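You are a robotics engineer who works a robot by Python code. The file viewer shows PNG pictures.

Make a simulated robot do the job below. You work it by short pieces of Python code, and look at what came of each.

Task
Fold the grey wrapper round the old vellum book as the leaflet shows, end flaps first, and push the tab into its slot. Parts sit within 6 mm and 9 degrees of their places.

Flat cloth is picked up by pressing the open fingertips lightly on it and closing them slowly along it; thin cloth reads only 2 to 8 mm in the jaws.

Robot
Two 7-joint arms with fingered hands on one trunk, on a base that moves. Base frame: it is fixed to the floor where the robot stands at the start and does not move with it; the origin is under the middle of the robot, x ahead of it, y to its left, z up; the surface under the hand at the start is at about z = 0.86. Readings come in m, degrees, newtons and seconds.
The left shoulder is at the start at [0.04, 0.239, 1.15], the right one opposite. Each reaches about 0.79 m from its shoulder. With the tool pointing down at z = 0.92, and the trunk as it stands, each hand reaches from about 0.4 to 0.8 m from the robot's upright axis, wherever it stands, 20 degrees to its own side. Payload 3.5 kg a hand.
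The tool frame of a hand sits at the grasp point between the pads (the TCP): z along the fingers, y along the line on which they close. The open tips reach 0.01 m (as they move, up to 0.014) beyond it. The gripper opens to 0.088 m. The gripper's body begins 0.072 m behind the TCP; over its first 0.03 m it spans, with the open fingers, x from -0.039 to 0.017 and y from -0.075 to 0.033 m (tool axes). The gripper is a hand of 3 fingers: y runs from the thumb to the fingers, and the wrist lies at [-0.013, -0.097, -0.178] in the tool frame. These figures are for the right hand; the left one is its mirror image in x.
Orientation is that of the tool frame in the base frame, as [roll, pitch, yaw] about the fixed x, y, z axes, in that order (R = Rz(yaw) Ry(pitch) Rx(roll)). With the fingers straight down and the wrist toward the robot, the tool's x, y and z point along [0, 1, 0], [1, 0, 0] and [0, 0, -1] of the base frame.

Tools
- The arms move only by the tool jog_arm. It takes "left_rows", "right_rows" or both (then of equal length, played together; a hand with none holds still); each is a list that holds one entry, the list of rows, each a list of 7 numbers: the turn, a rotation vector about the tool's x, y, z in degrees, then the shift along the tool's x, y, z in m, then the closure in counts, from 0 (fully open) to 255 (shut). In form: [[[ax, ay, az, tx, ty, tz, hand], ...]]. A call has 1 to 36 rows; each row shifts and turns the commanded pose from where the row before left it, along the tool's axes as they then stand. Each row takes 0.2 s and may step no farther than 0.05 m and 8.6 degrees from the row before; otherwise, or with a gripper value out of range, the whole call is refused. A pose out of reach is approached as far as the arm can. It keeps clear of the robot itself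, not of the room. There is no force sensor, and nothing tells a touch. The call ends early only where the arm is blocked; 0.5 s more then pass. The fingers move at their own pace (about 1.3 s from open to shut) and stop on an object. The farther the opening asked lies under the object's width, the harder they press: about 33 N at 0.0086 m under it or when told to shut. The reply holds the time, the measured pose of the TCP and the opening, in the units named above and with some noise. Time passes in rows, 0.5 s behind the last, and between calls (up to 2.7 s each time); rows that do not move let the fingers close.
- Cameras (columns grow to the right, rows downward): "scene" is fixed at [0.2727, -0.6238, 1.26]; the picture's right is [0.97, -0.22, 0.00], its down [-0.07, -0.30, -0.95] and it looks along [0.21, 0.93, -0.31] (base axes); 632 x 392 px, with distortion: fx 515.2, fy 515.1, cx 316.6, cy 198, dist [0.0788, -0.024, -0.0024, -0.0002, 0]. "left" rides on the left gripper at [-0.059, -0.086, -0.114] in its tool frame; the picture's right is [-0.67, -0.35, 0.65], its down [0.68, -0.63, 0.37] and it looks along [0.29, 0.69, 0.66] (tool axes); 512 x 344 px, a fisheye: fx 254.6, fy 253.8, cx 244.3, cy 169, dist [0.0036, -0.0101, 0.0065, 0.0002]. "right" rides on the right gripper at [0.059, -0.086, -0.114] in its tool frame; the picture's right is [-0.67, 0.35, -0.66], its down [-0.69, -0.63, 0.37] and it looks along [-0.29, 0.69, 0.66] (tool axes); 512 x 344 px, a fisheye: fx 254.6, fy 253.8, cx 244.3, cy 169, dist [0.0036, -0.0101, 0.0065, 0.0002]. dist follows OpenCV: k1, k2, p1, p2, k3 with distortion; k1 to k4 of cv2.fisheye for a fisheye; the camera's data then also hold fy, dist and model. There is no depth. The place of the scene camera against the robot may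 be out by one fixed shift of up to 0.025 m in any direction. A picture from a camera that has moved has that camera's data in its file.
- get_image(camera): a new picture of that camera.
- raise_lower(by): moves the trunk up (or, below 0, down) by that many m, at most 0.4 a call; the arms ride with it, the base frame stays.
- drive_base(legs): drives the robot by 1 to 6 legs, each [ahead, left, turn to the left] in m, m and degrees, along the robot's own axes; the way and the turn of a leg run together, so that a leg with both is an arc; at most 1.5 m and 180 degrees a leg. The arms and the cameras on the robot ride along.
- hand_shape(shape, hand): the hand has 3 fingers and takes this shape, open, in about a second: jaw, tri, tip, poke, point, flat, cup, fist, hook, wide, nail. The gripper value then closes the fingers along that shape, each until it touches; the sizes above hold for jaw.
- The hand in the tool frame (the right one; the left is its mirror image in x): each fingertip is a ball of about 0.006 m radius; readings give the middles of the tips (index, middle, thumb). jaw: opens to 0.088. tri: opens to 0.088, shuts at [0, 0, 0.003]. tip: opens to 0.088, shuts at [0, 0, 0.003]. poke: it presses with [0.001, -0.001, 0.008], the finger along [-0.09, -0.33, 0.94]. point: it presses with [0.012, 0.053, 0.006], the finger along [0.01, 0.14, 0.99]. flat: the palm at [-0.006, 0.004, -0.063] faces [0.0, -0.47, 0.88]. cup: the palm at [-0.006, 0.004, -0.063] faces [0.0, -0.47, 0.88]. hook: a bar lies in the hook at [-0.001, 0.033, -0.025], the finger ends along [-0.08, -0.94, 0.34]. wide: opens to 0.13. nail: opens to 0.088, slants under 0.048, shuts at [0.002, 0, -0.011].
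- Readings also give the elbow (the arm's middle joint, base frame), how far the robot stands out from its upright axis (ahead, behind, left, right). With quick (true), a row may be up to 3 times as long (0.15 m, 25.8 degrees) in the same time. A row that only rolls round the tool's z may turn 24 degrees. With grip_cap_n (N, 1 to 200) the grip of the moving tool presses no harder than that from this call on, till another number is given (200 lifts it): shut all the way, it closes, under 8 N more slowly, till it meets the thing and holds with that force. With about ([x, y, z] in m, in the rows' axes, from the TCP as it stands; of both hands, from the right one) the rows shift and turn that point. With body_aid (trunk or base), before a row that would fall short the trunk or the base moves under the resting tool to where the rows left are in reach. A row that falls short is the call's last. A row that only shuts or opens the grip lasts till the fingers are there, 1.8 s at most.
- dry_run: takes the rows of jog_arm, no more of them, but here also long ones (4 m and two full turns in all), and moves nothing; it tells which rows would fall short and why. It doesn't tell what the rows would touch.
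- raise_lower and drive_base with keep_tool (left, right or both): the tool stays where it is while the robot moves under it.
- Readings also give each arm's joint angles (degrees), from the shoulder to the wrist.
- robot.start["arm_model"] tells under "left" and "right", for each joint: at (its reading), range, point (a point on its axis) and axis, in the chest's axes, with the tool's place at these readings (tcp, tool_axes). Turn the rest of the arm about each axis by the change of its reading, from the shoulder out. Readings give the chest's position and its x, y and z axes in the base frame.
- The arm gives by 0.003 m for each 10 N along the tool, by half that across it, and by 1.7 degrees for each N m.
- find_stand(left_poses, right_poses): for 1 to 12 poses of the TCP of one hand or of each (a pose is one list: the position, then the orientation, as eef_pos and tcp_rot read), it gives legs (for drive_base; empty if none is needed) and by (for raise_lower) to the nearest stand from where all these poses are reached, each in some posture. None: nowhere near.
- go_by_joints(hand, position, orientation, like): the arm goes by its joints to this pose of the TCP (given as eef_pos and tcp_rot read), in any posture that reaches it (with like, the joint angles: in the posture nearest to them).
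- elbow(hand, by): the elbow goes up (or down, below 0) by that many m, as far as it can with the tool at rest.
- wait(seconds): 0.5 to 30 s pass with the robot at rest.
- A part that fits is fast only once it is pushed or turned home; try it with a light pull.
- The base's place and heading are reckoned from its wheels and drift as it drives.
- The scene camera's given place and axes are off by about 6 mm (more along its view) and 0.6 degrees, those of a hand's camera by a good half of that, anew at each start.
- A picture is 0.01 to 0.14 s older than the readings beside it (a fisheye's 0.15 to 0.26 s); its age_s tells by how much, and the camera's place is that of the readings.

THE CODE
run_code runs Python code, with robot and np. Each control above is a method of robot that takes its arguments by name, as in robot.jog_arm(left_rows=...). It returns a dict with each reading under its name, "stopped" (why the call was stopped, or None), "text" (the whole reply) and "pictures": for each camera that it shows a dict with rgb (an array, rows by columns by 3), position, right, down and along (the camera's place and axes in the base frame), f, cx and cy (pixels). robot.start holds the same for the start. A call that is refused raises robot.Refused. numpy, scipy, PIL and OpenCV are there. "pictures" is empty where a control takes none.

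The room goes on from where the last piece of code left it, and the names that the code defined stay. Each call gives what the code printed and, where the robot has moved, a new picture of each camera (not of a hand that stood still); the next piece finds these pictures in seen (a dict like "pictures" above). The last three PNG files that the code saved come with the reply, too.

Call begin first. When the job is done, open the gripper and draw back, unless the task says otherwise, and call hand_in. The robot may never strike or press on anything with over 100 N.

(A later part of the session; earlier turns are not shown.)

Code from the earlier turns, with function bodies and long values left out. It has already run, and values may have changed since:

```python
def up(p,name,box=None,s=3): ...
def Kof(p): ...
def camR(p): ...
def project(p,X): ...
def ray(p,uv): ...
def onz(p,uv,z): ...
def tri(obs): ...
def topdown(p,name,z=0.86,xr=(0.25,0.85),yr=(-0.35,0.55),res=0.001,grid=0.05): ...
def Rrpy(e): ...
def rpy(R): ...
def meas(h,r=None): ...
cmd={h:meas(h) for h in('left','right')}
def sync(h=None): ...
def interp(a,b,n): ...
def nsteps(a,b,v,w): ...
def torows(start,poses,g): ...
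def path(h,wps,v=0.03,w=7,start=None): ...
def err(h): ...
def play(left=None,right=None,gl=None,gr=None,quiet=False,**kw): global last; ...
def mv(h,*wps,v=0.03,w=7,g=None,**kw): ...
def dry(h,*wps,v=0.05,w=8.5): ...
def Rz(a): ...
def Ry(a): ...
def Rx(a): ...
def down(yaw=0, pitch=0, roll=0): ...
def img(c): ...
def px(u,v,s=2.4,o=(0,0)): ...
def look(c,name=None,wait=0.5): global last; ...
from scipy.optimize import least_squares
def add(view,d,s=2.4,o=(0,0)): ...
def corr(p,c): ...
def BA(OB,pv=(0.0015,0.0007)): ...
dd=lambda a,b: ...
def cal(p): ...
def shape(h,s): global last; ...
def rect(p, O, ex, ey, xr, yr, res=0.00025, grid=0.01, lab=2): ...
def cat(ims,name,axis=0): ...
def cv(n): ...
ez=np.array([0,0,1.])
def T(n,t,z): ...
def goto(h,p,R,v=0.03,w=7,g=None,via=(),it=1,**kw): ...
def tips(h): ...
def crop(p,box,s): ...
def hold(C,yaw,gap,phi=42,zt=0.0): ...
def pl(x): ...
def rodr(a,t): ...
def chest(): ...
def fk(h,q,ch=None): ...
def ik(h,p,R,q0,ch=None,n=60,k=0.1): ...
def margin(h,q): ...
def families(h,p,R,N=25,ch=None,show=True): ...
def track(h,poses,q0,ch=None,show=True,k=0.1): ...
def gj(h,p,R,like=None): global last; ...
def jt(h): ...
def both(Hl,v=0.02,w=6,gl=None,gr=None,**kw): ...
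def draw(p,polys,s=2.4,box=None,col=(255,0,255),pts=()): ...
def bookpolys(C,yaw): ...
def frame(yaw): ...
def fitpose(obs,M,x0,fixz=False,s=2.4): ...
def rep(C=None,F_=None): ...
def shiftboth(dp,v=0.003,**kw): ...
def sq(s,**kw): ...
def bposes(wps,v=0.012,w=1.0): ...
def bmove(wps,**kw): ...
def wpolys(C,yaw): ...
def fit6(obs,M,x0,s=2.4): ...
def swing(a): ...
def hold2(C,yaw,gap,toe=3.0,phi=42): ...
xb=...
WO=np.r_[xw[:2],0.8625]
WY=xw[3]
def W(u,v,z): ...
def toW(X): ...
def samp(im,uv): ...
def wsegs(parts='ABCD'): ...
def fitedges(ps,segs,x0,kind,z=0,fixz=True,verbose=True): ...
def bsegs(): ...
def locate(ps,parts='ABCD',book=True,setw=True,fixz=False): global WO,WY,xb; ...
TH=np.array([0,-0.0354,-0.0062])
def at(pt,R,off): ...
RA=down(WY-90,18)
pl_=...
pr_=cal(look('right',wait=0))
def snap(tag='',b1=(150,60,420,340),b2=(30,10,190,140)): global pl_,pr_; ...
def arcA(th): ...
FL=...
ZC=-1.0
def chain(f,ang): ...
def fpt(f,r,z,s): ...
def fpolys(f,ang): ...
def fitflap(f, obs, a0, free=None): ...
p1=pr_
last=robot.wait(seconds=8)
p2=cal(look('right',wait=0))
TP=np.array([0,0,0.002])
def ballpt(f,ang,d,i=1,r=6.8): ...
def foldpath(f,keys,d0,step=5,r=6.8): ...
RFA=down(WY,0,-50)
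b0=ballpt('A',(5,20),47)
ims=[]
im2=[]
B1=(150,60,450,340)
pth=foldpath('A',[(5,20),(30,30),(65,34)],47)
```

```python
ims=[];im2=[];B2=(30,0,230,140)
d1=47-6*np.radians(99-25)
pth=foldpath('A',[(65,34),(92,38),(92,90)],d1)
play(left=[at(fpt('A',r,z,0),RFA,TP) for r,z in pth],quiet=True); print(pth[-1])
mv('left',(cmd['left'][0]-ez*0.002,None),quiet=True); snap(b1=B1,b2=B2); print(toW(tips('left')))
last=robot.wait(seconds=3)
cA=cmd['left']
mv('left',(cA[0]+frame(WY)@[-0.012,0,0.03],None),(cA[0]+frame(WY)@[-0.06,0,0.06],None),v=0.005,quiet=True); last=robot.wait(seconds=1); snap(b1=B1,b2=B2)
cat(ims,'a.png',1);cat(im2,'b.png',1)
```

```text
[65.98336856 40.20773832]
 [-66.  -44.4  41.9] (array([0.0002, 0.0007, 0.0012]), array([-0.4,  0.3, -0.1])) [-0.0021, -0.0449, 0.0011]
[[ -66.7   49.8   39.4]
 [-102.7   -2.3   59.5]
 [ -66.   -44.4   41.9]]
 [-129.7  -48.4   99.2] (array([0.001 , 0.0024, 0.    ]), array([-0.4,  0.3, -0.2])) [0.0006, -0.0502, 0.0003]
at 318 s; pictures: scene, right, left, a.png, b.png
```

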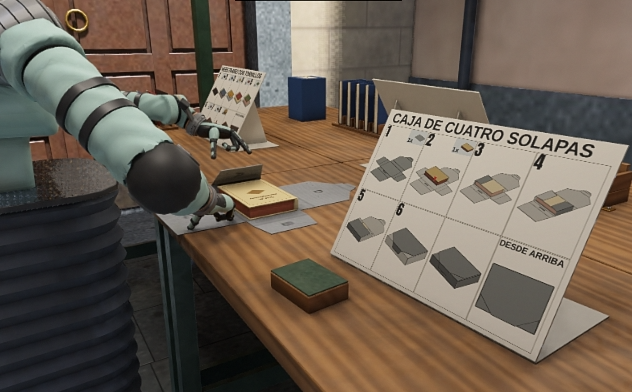

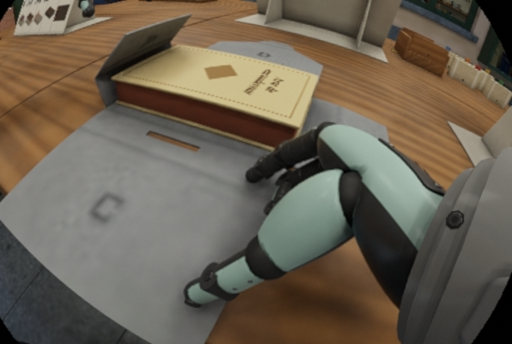

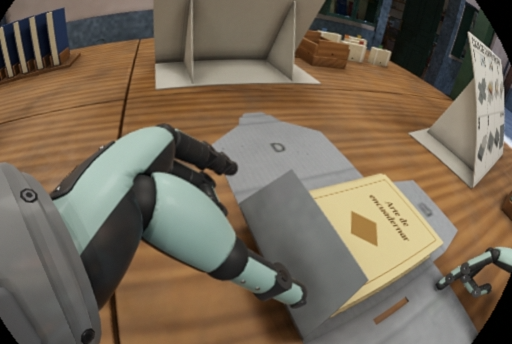

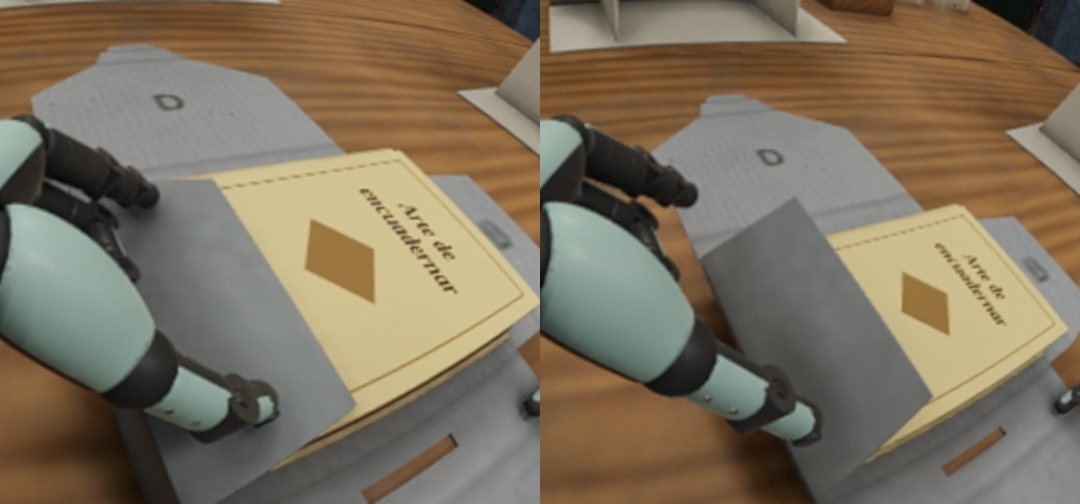

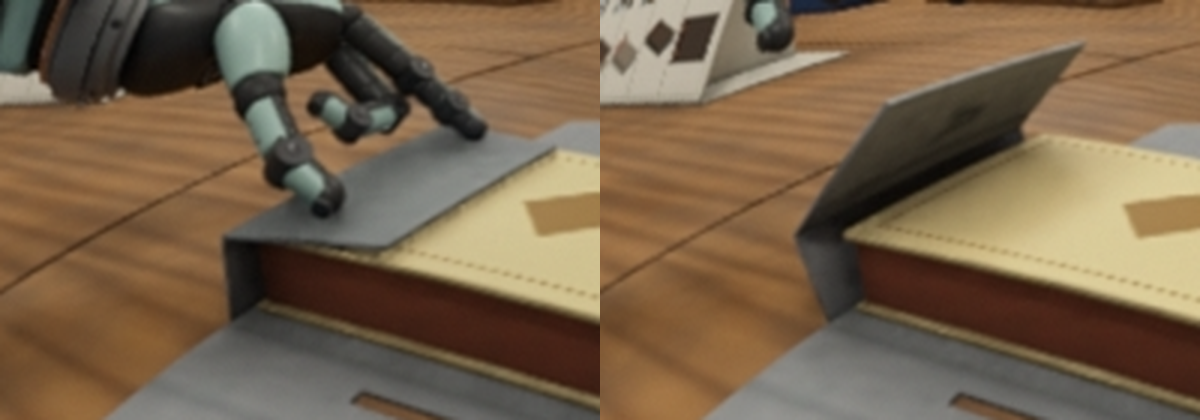

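```python
locate([pr_],parts='C',book=False,setw=False)
o=(30,0)
fitflap('A',[(pr_,1,-1,px(225,238,3,o)),(pr_,2,-1,px(384,248,3,o)),(pr_,2,1,px(556,146,3,o))],[90,90])
aA=fitflap('A',[(pr_,1,-1,px(197,235,3,o)),(pr_,2,-1,px(288,102,3,o)),(pr_,2,1,px(483,43,3,o)),(pr_,1,1,px(423,133,3,o))],[70,70])
aA=fitflap('A',[(pl_,2,1,px(256,198,1.8,(150,60))),(pl_,2,-1,px(392,398,1.8,(150,60))),(pl_,1,1,px(161,259,1.8,(150,60)))],[70,70])
locate([pl_],parts='BCD',setw=False)
mv('right',(cmd['right'][0]+ez*0.015,None),v=0.005)
goto('right',W(150,-110,110),down(WY,0,38))
pr_=cal(look('right')); locate([pr_],parts='BCD',setw=False)
draw(pr_,fpolys('A',aA)+wpolys(WO,WY)).save('a.png')
```

```text
fit [ 0.3883  0.559   0.8642 19.3445] n 48 med px 0.02
A [101.3  75.8] rms 1.0 [[98.0, -1.0], [91.1, 33.8], [29.7, 37.0]]
A [77.7 53.6] rms 1.06 [[98.0, -1.0], [105.5, 33.7], [64.9, 79.9]]
A [68.4 66.4] rms 1.04 [[98.0, -1.0], [111.1, 32.0], [67.7, 75.7]]
fit [ 0.384   0.5627  0.8613 19.6513] n 208 med px 0.09
fit [ 0.386   0.5607  0.8931 19.0373] n 147 med px 0.21
book rel [ 2.6  1.3 31.8] -0.61
right t 321.2 [0.2781, 0.4379, 0.8818] [-179.7, -38.1, 109.7] open 0.0833 err [-0.0009 -0.0002  0.0013] [ 0.   0.3 -0. ]
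right t 323.0 [0.3328, 0.3833, 0.9726] [179.7, -37.9, 110.0] open 0.0833 err [-0.0001  0.0001  0.0001] [-0.  -0.3 -0.1]
fit [ 0.3846  0.5588  0.8652 19.6984] n 200 med px 0.14
fit [ 0.3866  0.5577  0.897  18.9504] n 156 med px 0.19
book rel [ 1.7  1.5 31.8] -0.75
at 324 s; pictures: scene, right, a.png
```

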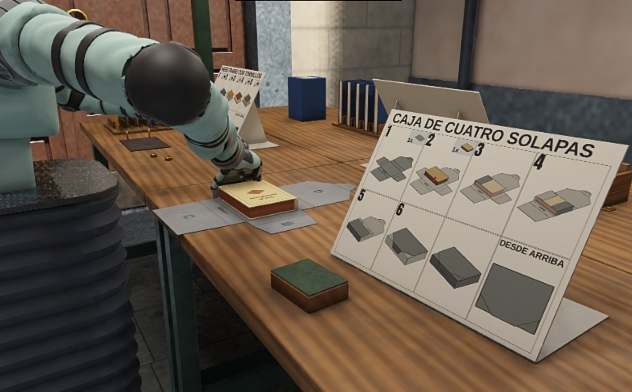

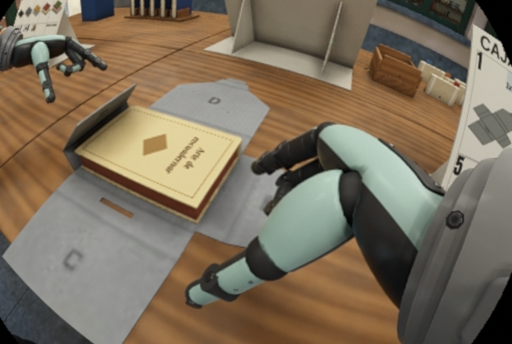

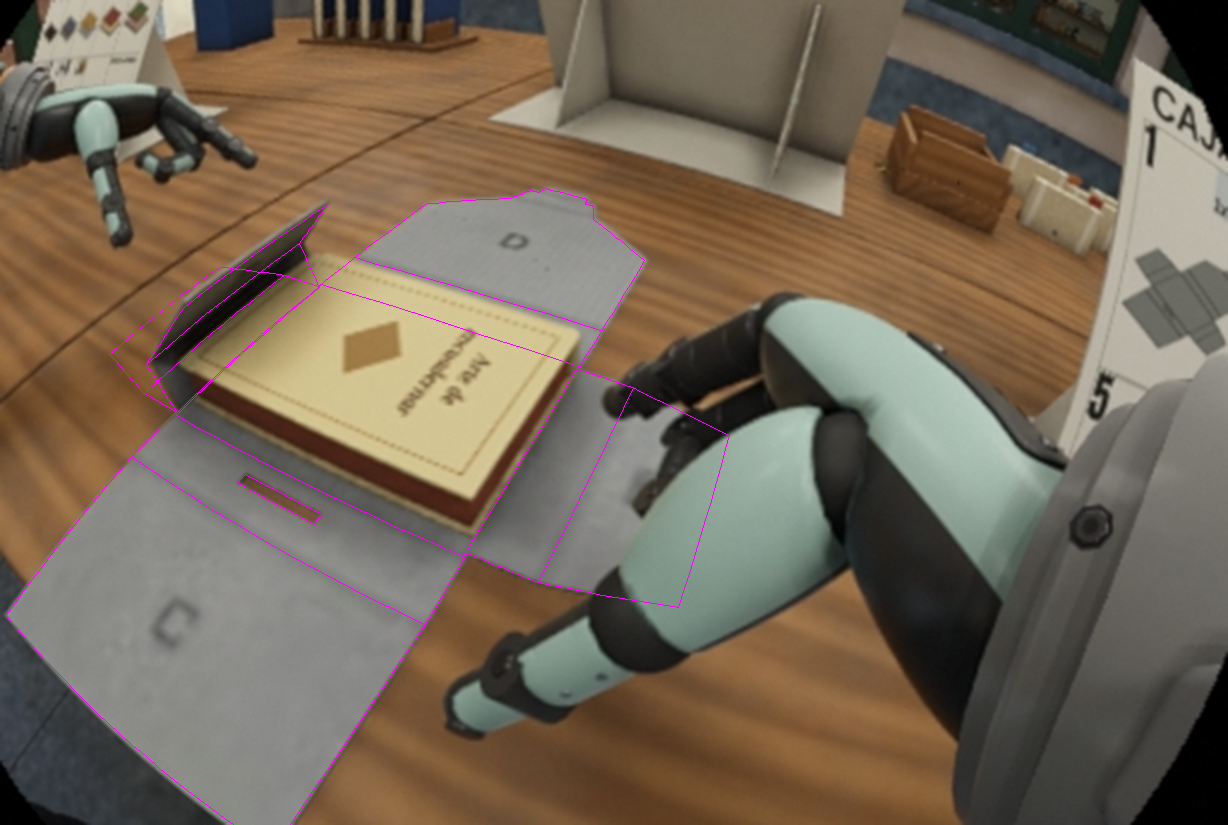

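```python
xl=locate([pl_],parts='BCD',setw=False,book=False); xr=locate([pr_],parts='BCD',setw=False,book=False)
WO=np.r_[(xl[:2]+xr[:2])/2,WO[2]]; WY=(xl[3]+xr[3])/2
Rp=down(WY,0,-38)
goto('left',W(-80,-145,20),Rp,v=0.02,via=[(W(-120,-145,100),Rp)]); jt('left')
mv('left',(W(-80,-145,3),None),v=0.003); print(toW(tips('left')))
shape('right','nail')
RB=down(WY+90,18)
w1=at(W(200,-60,90),RB,TH); w2=at(W(210,-30,13),RB,TH)
print(dry('right',w1,w2))
o=track('right',path('right',[w1,w2]),last['right_joint angles'])
```

```text
fit [ 0.384   0.5627  0.8613 19.6513] n 208 med px 0.09
fit [ 0.3846  0.5588  0.8652 19.6984] n 200 med px 0.14
left t 327.9 [0.219, 0.5881, 0.8835] [179.9, 37.9, 109.3] open 0.0879 err [-0.0018  0.0008  0.001 ] [ 0.1 -0.  -0.3]
left [11.7, 43.1, -49.6, 124.8, 25.1, -55.2, 97.2] elbow [-0.1356, 0.8482, 1.0255]
left t 329.6 [0.2203, 0.5869, 0.8689] [-180.0, 37.9, 109.3] open 0.0875 err [-0.0005 -0.0004  0.0034] [ 0.1  0.  -0.4]
[[ -77.3  -95.3    4.8]
 [-109.6 -148.3   32.2]
 [ -79.3 -194.9    5.9]]
right nail 0.0833 [[-0.0002, 0.0493, 0.002], [-0.0067, -0.0031, -0.0405], [-0.0008, -0.0501, 0.0011]]
every row is in reach
right fingertips at the last pose, as now bent (base frame): [[0.401, 0.43, 0.895], [0.429, 0.374, 0.919], [0.433, 0.341, 0.866]]
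right 0 [ 38.  80. -66. 130.  31. -29. 107.] m 14 e 0.0 elb [ 0.24 -0.03  1.21]
right 3 [ 50.  81. -79. 123.  37.  -9.  76.] m 21 e 0.0 elb [ 0.25 -0.01  1.23]
right 6 [  73.   78. -106.  114.   27.   12.   65.] m 30 e 0.0 elb [0.28 0.02 1.28]
right 9 [  76.   74. -107.  106.   -1.   26.   71.] m 38 e 0.0 elb [0.3  0.04 1.27]
right 12 [ 72.  71. -98.  98. -26.  41.  70.] m 46 e 0.0 elb [0.3  0.05 1.26]
right 16 [ 59.  58. -86.  76. -39.  55.  60.] m 61 e 0.0 elb [0.31 0.08 1.18]
at 331 s; pictures: scene, left
```

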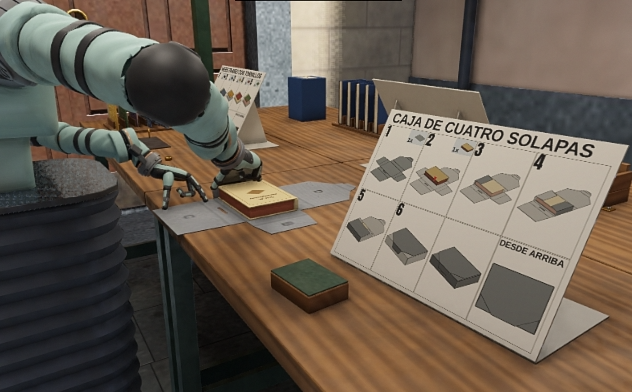

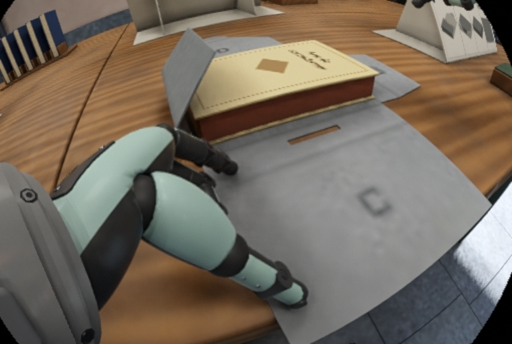

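```python
goto('right',*at(W(175,-60,80),RB,TH),g=90); jt('right')
goto('right',*at(W(210,-30,13),RB,TH),v=0.012); jt('right'); print(last['right_fingertips'])
for z in (8,5,3,1.5):
    mv('right',at(W(210,-30,z),RB,TH),quiet=True); print(z,toW(tips('right'))[2],err('right'))
pr_=cal(look('right')); draw(pr_,wpolys(WO-ez*0.0005,WY),s=4,box=(60,100,360,344),pts=tips('right')).save('a.png')
```

```text
right t 336.6 [0.3737, 0.4079, 0.9495] [161.7, 0.3, -160.4] open 0.0573 err [-0.001  -0.0014  0.002 ] [ 0.4 -0.2 -0.1]
right [80.7, 65.3, -109.8, 96.7, -14.1, 39.9, 57.0] elbow [0.3182, 0.0834, 1.2724]
right t 339.1 [0.4154, 0.386, 0.8802] [162.1, -0.2, -160.3] open 0.0573 err [ 0.0006 -0.0004 -0.0003] [-0.2  0.2  0. ]
right [70.9, 57.0, -107.1, 76.3, -16.1, 51.9, 46.7] elbow [0.3251, 0.1042, 1.2167]
[[0.0002, 0.0337, -0.0049], [-0.0065, -0.0036, -0.0394], [0.0012, -0.0355, -0.0062]]
8 [211.4 -31.9   6.5] (array([-0.0002, -0.0014, -0.0014]), array([-0.1,  0.2, -0.1]))
5 [212.2 -30.    3.8] (array([ 0.0019, -0.0015, -0.0012]), array([-0.2,  0.2, -0.1]))
3 [212.4 -28.2   3.9] (array([ 0.0017, -0.0016,  0.0003]), array([-0.2,  0. , -0.1]))
1.5 [210.  -29.4   3.9] (array([ 0.0007, -0.0012,  0.0014]), array([-0.3, -0. , -0.2]))
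at 342 s; pictures: scene, right, a.png
```

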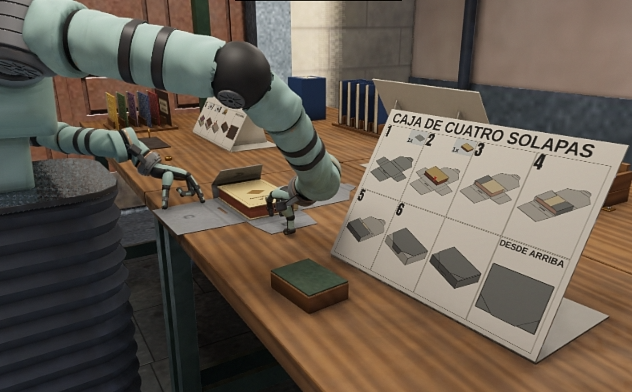

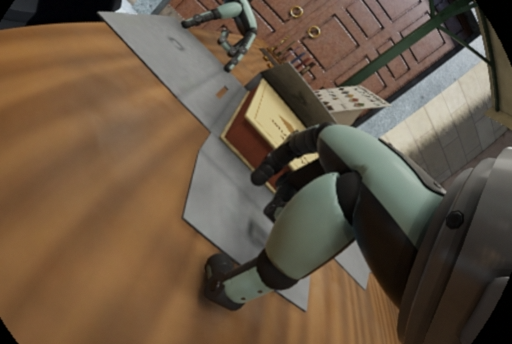

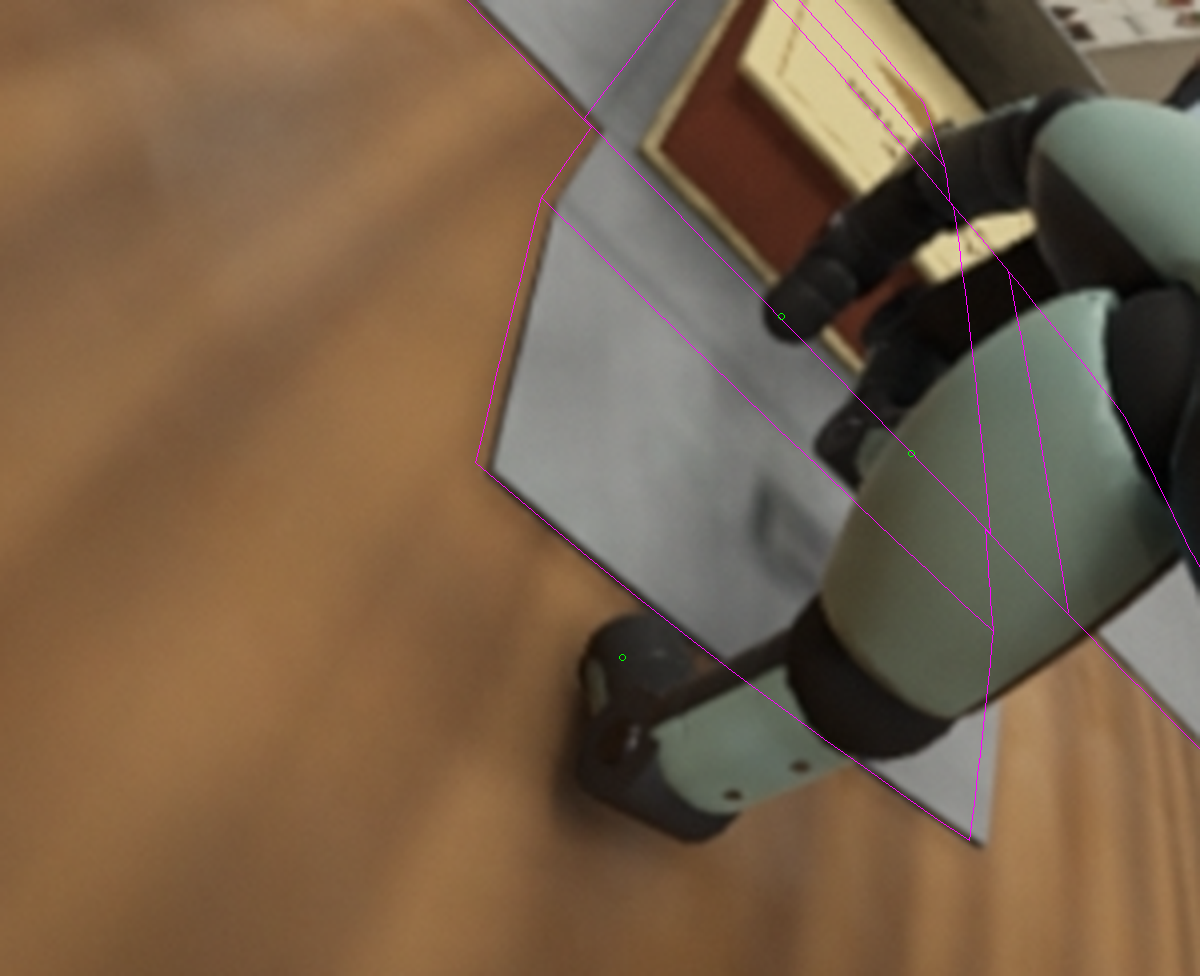

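```python
def snap2(h,tag='',bl=(0,0,512,344),br=(0,0,512,344),sl=1.2,sr=1.2):
    global pl_,pr_
    pl_=cal(look('left',wait=0)); pr_=cal(look('right',wait=0)); ims.append(crop(pl_,bl,sl)); im2.append(crop(pr_,br,sr))
    print(tag,toW(tips(h))[[0,2]].tolist(),(err(h)[0]@frame(WY)*1000).round(1))
ims=[];im2=[]; kw=dict(bl=(300,0,460,130),sl=3,br=(100,100,370,340),sr=1.8)
mv('right',at(W(197,-30,1.0),RB,TH),v=0.002,quiet=True)
mv('right',at(W(192.7,-30,1.8),RB,TH),v=0.001,quiet=True); snap2('right',**kw)
mv('right',at(W(192.7,-30,7),RB,TH),v=0.001,quiet=True)
mv('right',at(W(191.8,-30,15),RB,TH),v=0.002,quiet=True); snap2('right',**kw)
cat(ims,'a.png',1);cat(im2,'b.png',1)
```

```text
[[130.8, -28.7, 24.6], [197.4, -27.3, 5.0]] [4.4 1.5 3.2]
 [[128.5, -28.9, 33.8], [195.1, -29.6, 14.8]] [ 3.   1.2 -1.1]
at 351 s; pictures: scene, right, a.png, b.png
```

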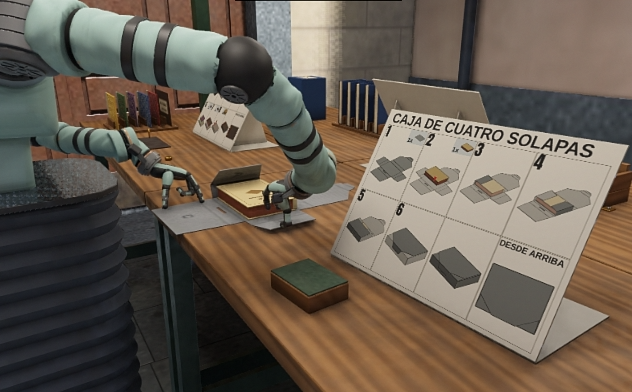

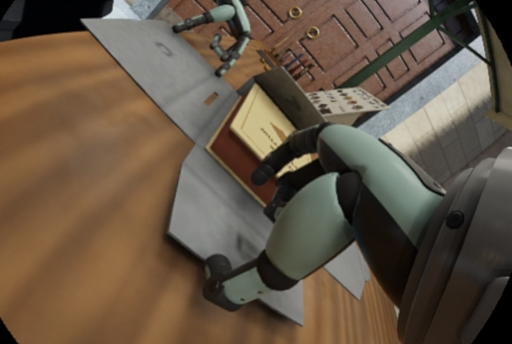

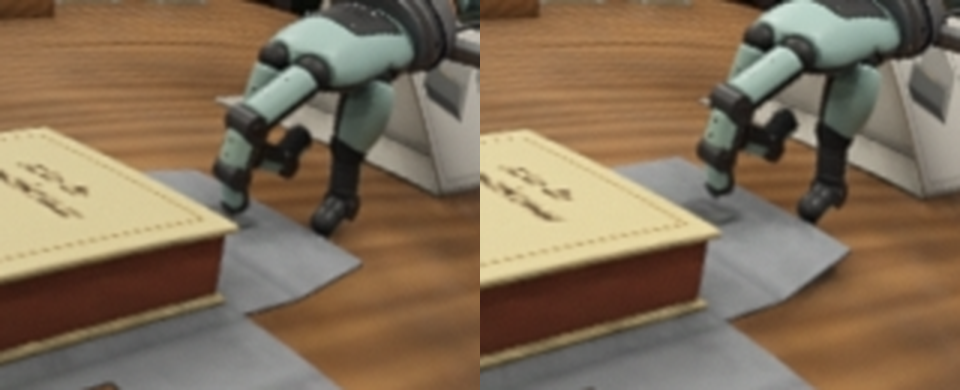

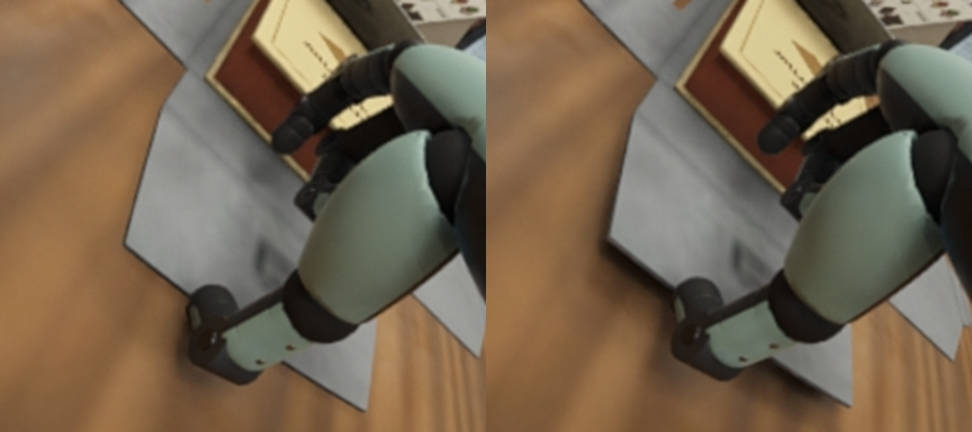

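```python
def arcB(th): return at(W(133.5+61.5*np.cos(np.radians(th))-2.5,-30,4+61.5*np.sin(np.radians(th))),RB,TH)
ims=[];im2=[]
mv('right',*[arcB(t) for t in range(14,58,4)],v=0.005,quiet=True); snap2('right',**kw)
mv('right',(cmd['right'][0]+frame(WY)@[0.025,-0.01,0.015],None),v=0.005,quiet=True); last=robot.wait(seconds=0.5); snap2('right',**kw)
cat(ims,'a.png',1);cat(im2,'b.png',1)
locate([pl_],parts='C',setw=False)
```

```text
[[104.0, -28.9, 73.8], [171.4, -29.8, 54.5]] [3.2 1.2 0.2]
 [[126.6, -40.1, 87.2], [193.1, -38.9, 66.2]] [ 0.7  0.1 -1.6]
fit [ 0.3857  0.5701  0.8641 20.335 ] n 47 med px 0.0
fit [ 0.3816  0.5642  0.8959 18.6941] n 100 med px 0.39
book rel [ 4.2 -5.9 31.8] -1.64
at 358 s; pictures: scene, right, a.png, b.png
```

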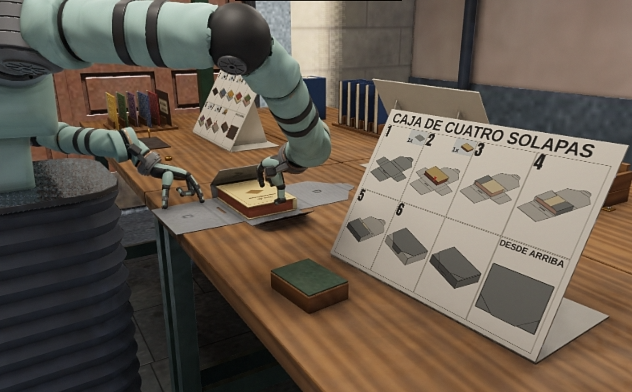

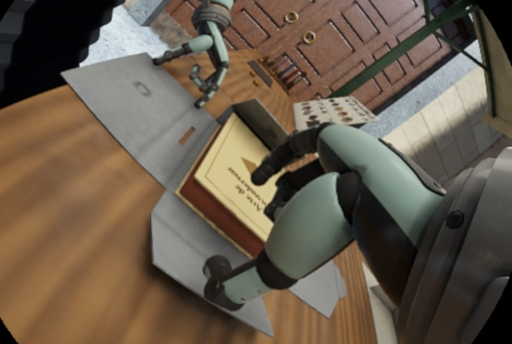

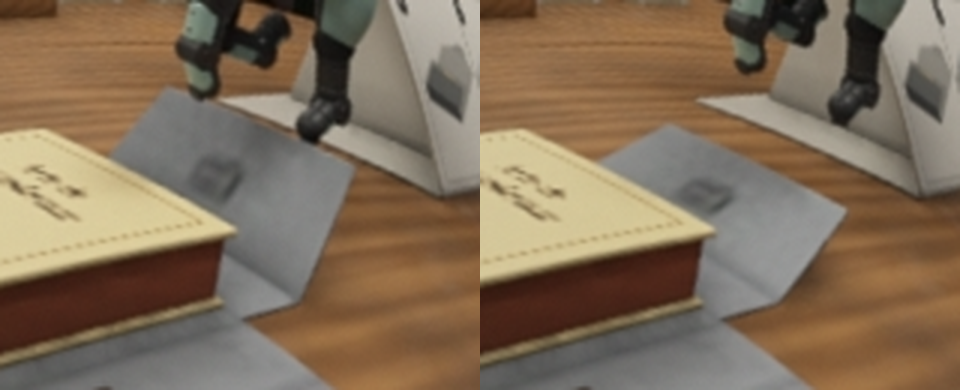

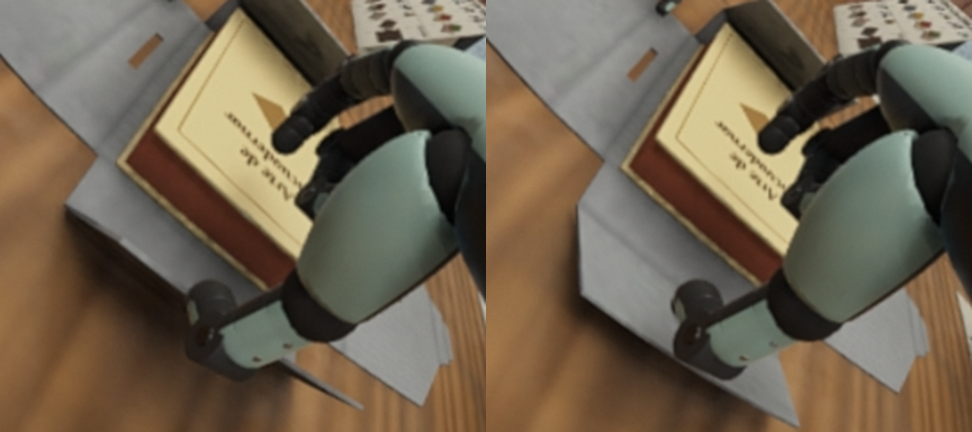

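```python
shape('right','tip')
RFB=down(WY,0,50)
w1=at(W(190,-30,90),RFB,TP); print(dry('right',w1))
goto('right',*w1); jt('right')
pr_=cal(look('right')); xr=locate([pr_],parts='CD',setw=False)
draw(pr_,fpolys('B',(0,30))+wpolys(WO,WY)).save('a.png')
```

```text
right tip 0.0827 [[0.0004, 0.0484, 0.0026], [-0.0065, -0.0036, -0.0394], [0.0011, -0.0506, 0.0013]]
every row is in reach
right fingertips at the last pose, as now bent (base frame): [[0.467, 0.388, 0.951], [0.429, 0.336, 0.973], [0.373, 0.355, 0.952]]
right t 365.0 [0.4207, 0.3704, 0.9517] [179.8, -50.1, 109.3] open 0.0781 err [ 0.0002  0.0001 -0.0021] [ 0.1 -0.1 -0.5]
right [43.9, 76.8, -73.0, 108.3, 47.1, -1.7, 88.7] elbow [0.2497, -0.0092, 1.2071]
fit [ 0.3828  0.5602  0.8639 19.7575] n 110 med px 0.07
fit [ 0.3843  0.5593  0.8957 18.9728] n 169 med px 0.21
book rel [ 1.4  1.1 31.8] -0.78
at 366 s; pictures: scene, right, a.png
```

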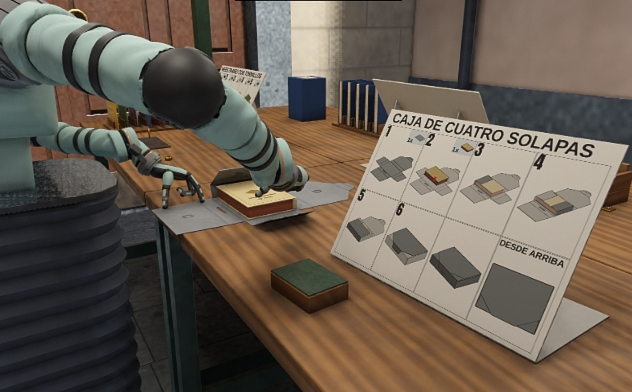

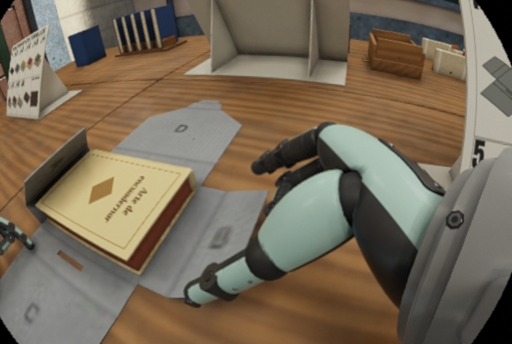

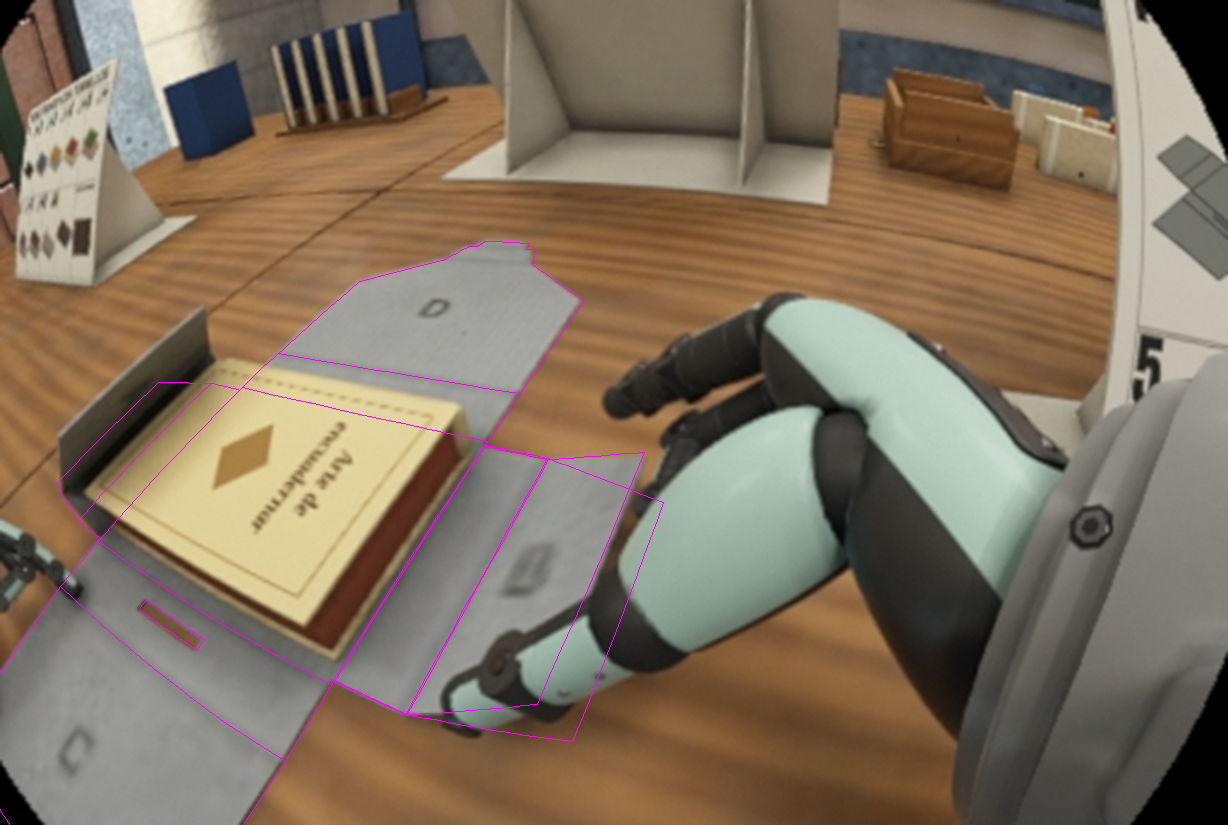

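```python
WO=np.r_[0.3835,0.5610,WO[2]]; WY=19.75
RFB=down(WY,0,50)
goto('right',*at(fpt('B',205,45,0),RFB,TP),it=0)
goto('right',*at(fpt('B',202,12,0),RFB,TP),v=0.012); jt('right')
ims=[];im2=[]; kw=dict(bl=(150,0,460,150),sl=2,br=(0,60,330,344),sr=1.8)
b0=ballpt('B',(2,28),47); print(b0)
mv('right',at(fpt('B',b0[0],b0[1]-3,0),RFB,TP),v=0.005,quiet=True)
pth=foldpath('B',[(2,28),(30,32),(65,35)],47)
play(right=[at(fpt('B',r,z,0),RFB,TP) for r,z in pth],quiet=True); snap2('right',**kw)
pth=foldpath('B',[(65,35),(91,38),(91,90)],47-6*np.radians(70))
play(right=[at(fpt('B',r,z,0),RFB,TP) for r,z in pth],quiet=True); print(pth[-1])
mv('right',(cmd['right'][0]-ez*0.002,None),quiet=True); snap2('right',**kw)
cat(ims,'a.png',1);cat(im2,'b.png',1)
```

```text
right t 368.5 [0.4516, 0.3656, 0.9103] [-179.6, -49.9, 109.7] open 0.0781 err [-0.0017 -0.001   0.0015] [-0.2  0.2  0.3]
right t 370.4 [0.4522, 0.3689, 0.877] [179.3, -50.0, 110.0] open 0.0781 err [-0.0001 -0.0005  0.0012] [ 0.2 -0.4 -0.3]
right [47.9, 66.1, -84.8, 89.2, 43.2, 11.8, 84.5] elbow [0.2735, 0.0311, 1.1719]
[177.58156834  17.84995939]
 [[113.5, 50.0, 73.6], [113.4, -50.1, 72.9]] [0.4 0.3 1.4]
[66.07919621 40.74926377]
 [[65.6, 50.9, 40.2], [64.9, -43.9, 40.8]] [-0.6  1.2  0.7]
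at 380 s; pictures: scene, right, left, a.png, b.png
```

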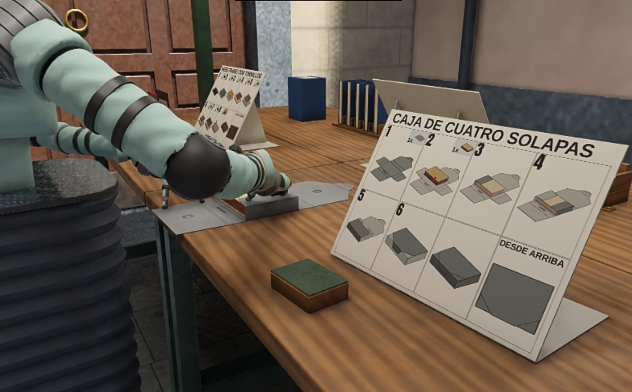

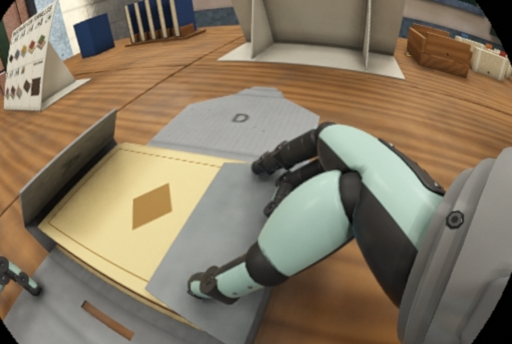

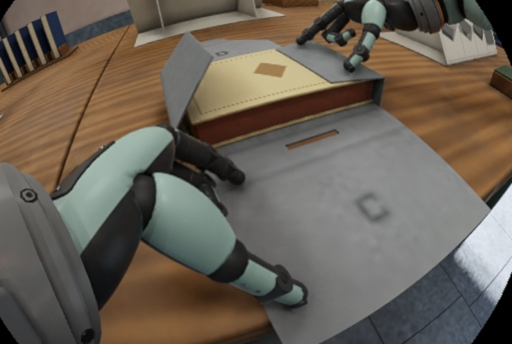

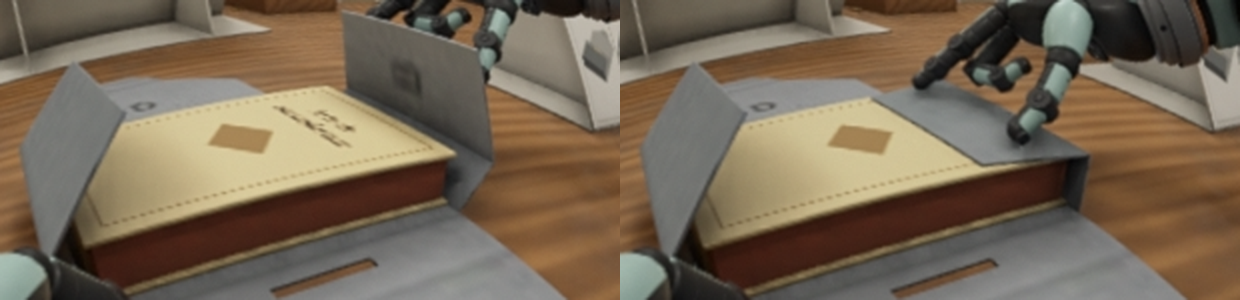

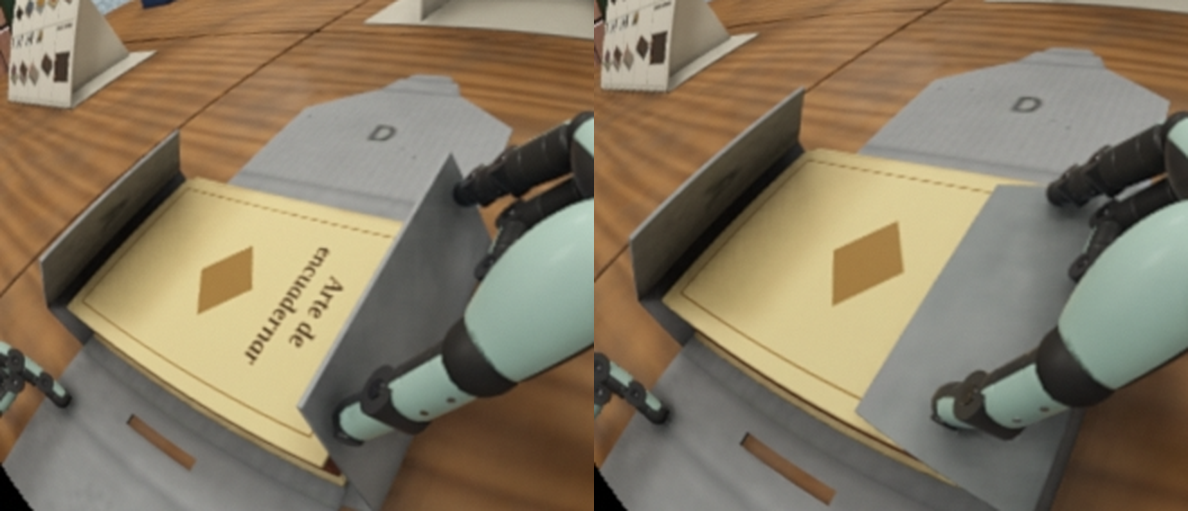

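```python
cB=cmd['right']
mv('right',(cB[0]+frame(WY)@[0.012,0,0.03],None),(cB[0]+frame(WY)@[0.06,0,0.06],None),v=0.006,quiet=True)
mv('left',(cmd['left'][0]+ez*0.015,None),v=0.005,quiet=True)
goto('left',W(-200,-60,150),down(WY,-10,-38))
shape('right','poke'); 
goto('right',W(40,-165,90),down(WY+10,12,15)); jt('right'); jt('left')
pl_=cal(look('left')); locate([pl_],parts='CD',setw=False)
Sx=cal(look('scene',wait=0)); rb=np.array(last['robot x, y, heading'][:2])
for uv in [(100,205),(115,260),(125,330)]:
    d_=ray(Sx,uv)[0]; a=d_[:2]/np.linalg.norm(d_[:2]); w_=rb-Sx['position'][:2]; s_=w_@a
    print(uv,'side dist',abs(a[0]*w_[1]-a[1]*w_[0]).round(3),'z',(Sx['position'][2]+d_[2]*s_/np.linalg.norm(d_[:2])).round(2))
draw(pl_,fpolys('A',(68,66))+fpolys('B',(68,66))+wpolys(WO,WY)[2:]).save('a.png')
```

```text
left t 390.0 [0.2586, 0.7294, 1.0129] [-170.0, 38.1, 109.7] open 0.0832 err [-0.0008  0.0004  0.0004] [-0.1 -0.  -0. ]
right poke 0.0 [[0.0022, 0.0038, 0.0039], [-0.0065, -0.0031, -0.0348], [0.0099, 0.0011, -0.0315]]
right t 394.6 [0.2414, 0.468, 0.9528] [167.8, -14.8, 119.8] open 0.0 err [-0.0003  0.0004  0.0003] [-0.1 -0.3 -0. ]
right [26.0, 41.7, -62.4, 141.4, 26.1, -98.1, 109.7] elbow [0.212, 0.0813, 1.0387]
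left [37.5, 75.1, -46.9, 120.0, 86.2, -44.0, 71.4] elbow [-0.105, 0.9463, 1.1966]
fit [ 0.3806  0.567   0.8624 19.4761] n 179 med px 0.07
fit [ 0.3832  0.5659  0.8942 18.9569] n 105 med px 0.21
book rel [ 2.   2.1 31.8] -0.52
(100, 205) side dist 0.136 z 0.93
(115, 260) side dist 0.15 z 0.81
(125, 330) side dist 0.151 z 0.64
at 395 s; pictures: scene, right, left, a.png
```

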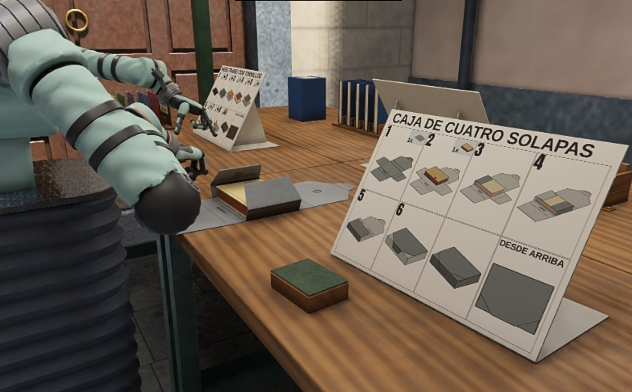

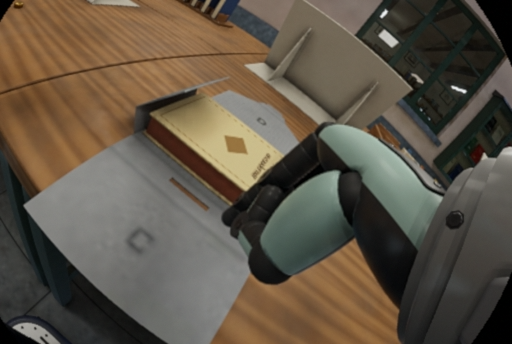

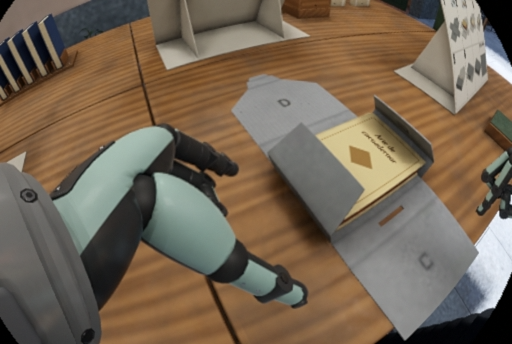

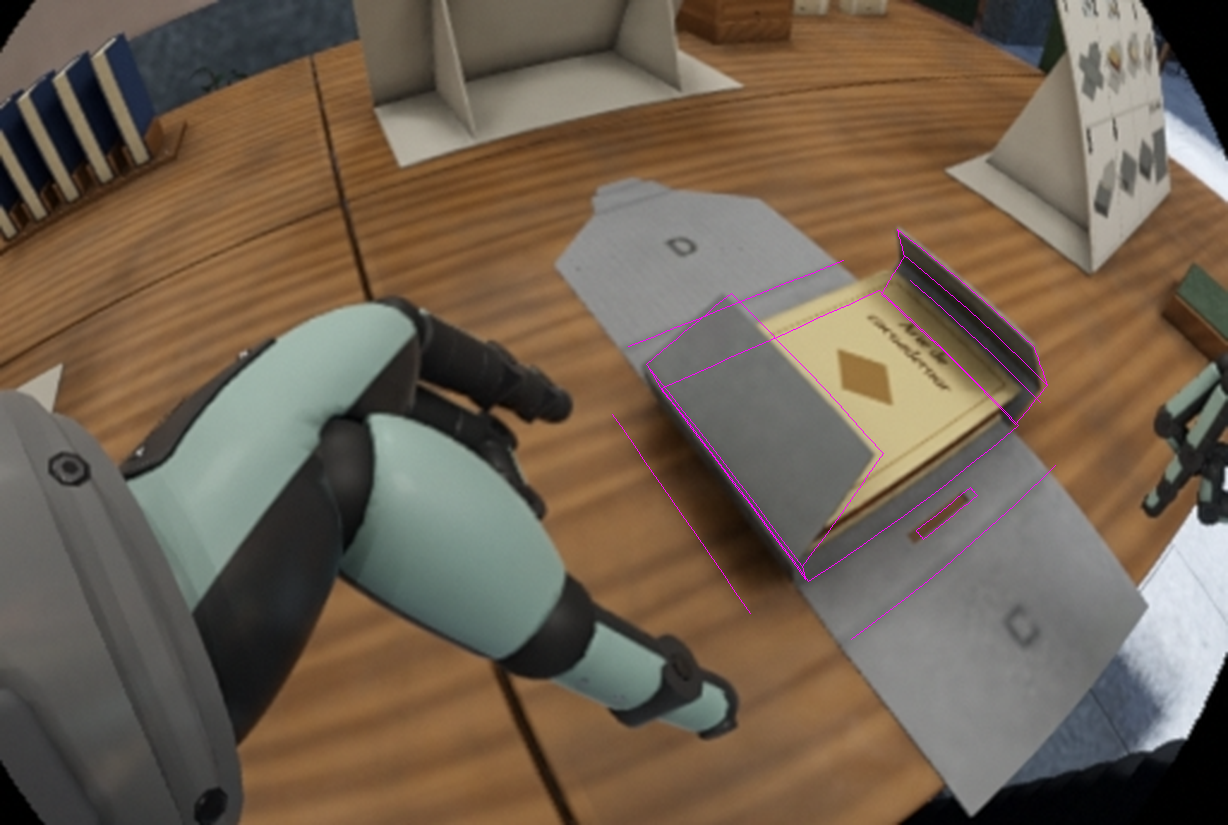

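```python
locate([pl_,cal(look('right',wait=0))],parts='CD')
PK=np.array([0.0022,0.0038,0.0039]); RP=down(WY+40,19,0)
goto('right',*at(W(0,-168,18),RP,PK),via=[at(W(10,-168,60),RP,PK)]); jt('right')
for z in (8,4,0.5):
    mv('right',at(W(0,-168,z),RP,PK),v=0.003,quiet=True); print(z,toW(tips('right'))[0],err('right')[0])
piv=W(0,30,0.5); p0=W(0,-168,0.5)
mv('right',*[at(piv+Rz(a)@(p0-piv),RP,PK) for a in np.arange(3,22,3)],v=0.006)
def guess(a,piv):
    global WO,WY,xb
    WO=np.r_[(piv+Rz(a)@(WO-piv))[:2],WO[2]]; WY+=a; xb=np.r_[WO[:2],0.894,WY]
pl_=cal(look('left')); old=(WO.copy(),WY)
guess(19,piv); locate([pl_],parts='CD'); draw(pl_,wpolys(WO,WY)).save('a.png')
```

```text
fit [ 0.3838  0.5664  0.8599 19.6706] n 266 med px 0.24
fit [ 0.3849  0.5646  0.8917 19.1507] n 123 med px 0.16
book rel [ 2.1  0.4 31.8] -0.52
right t 397.0 [0.2252, 0.5043, 0.8825] [160.9, 0.2, 149.8] open 0.0 err [ 0.0002 -0.0003 -0.0005] [-0.  -0.2  0.1]
right [36.2, 43.2, -81.6, 127.2, 4.4, -66.4, 87.8] elbow [0.2451, 0.0967, 1.061]
8 [   3.3 -171.4    8.7] [-0.0005 -0.0005 -0.0005]
4 [   3.6 -170.7    6.1] [ 0.0002 -0.0005  0.0009]
0.5 [   3.2 -171.3    3.3] [0.0003 0.     0.0037]
right t 402.9 [0.2593, 0.4433, 0.8695] [160.7, 0.0, 149.8] open 0.0 err [-0.002   0.0011  0.004 ] [ 0.3 -0.2  0.1]
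too few
fit [ 0.383   0.565   0.8943 19.5041] n 107 med px 0.16
book rel [-9.1  0.2 31.8] -19.17
at 403 s; pictures: scene, right, a.png
```

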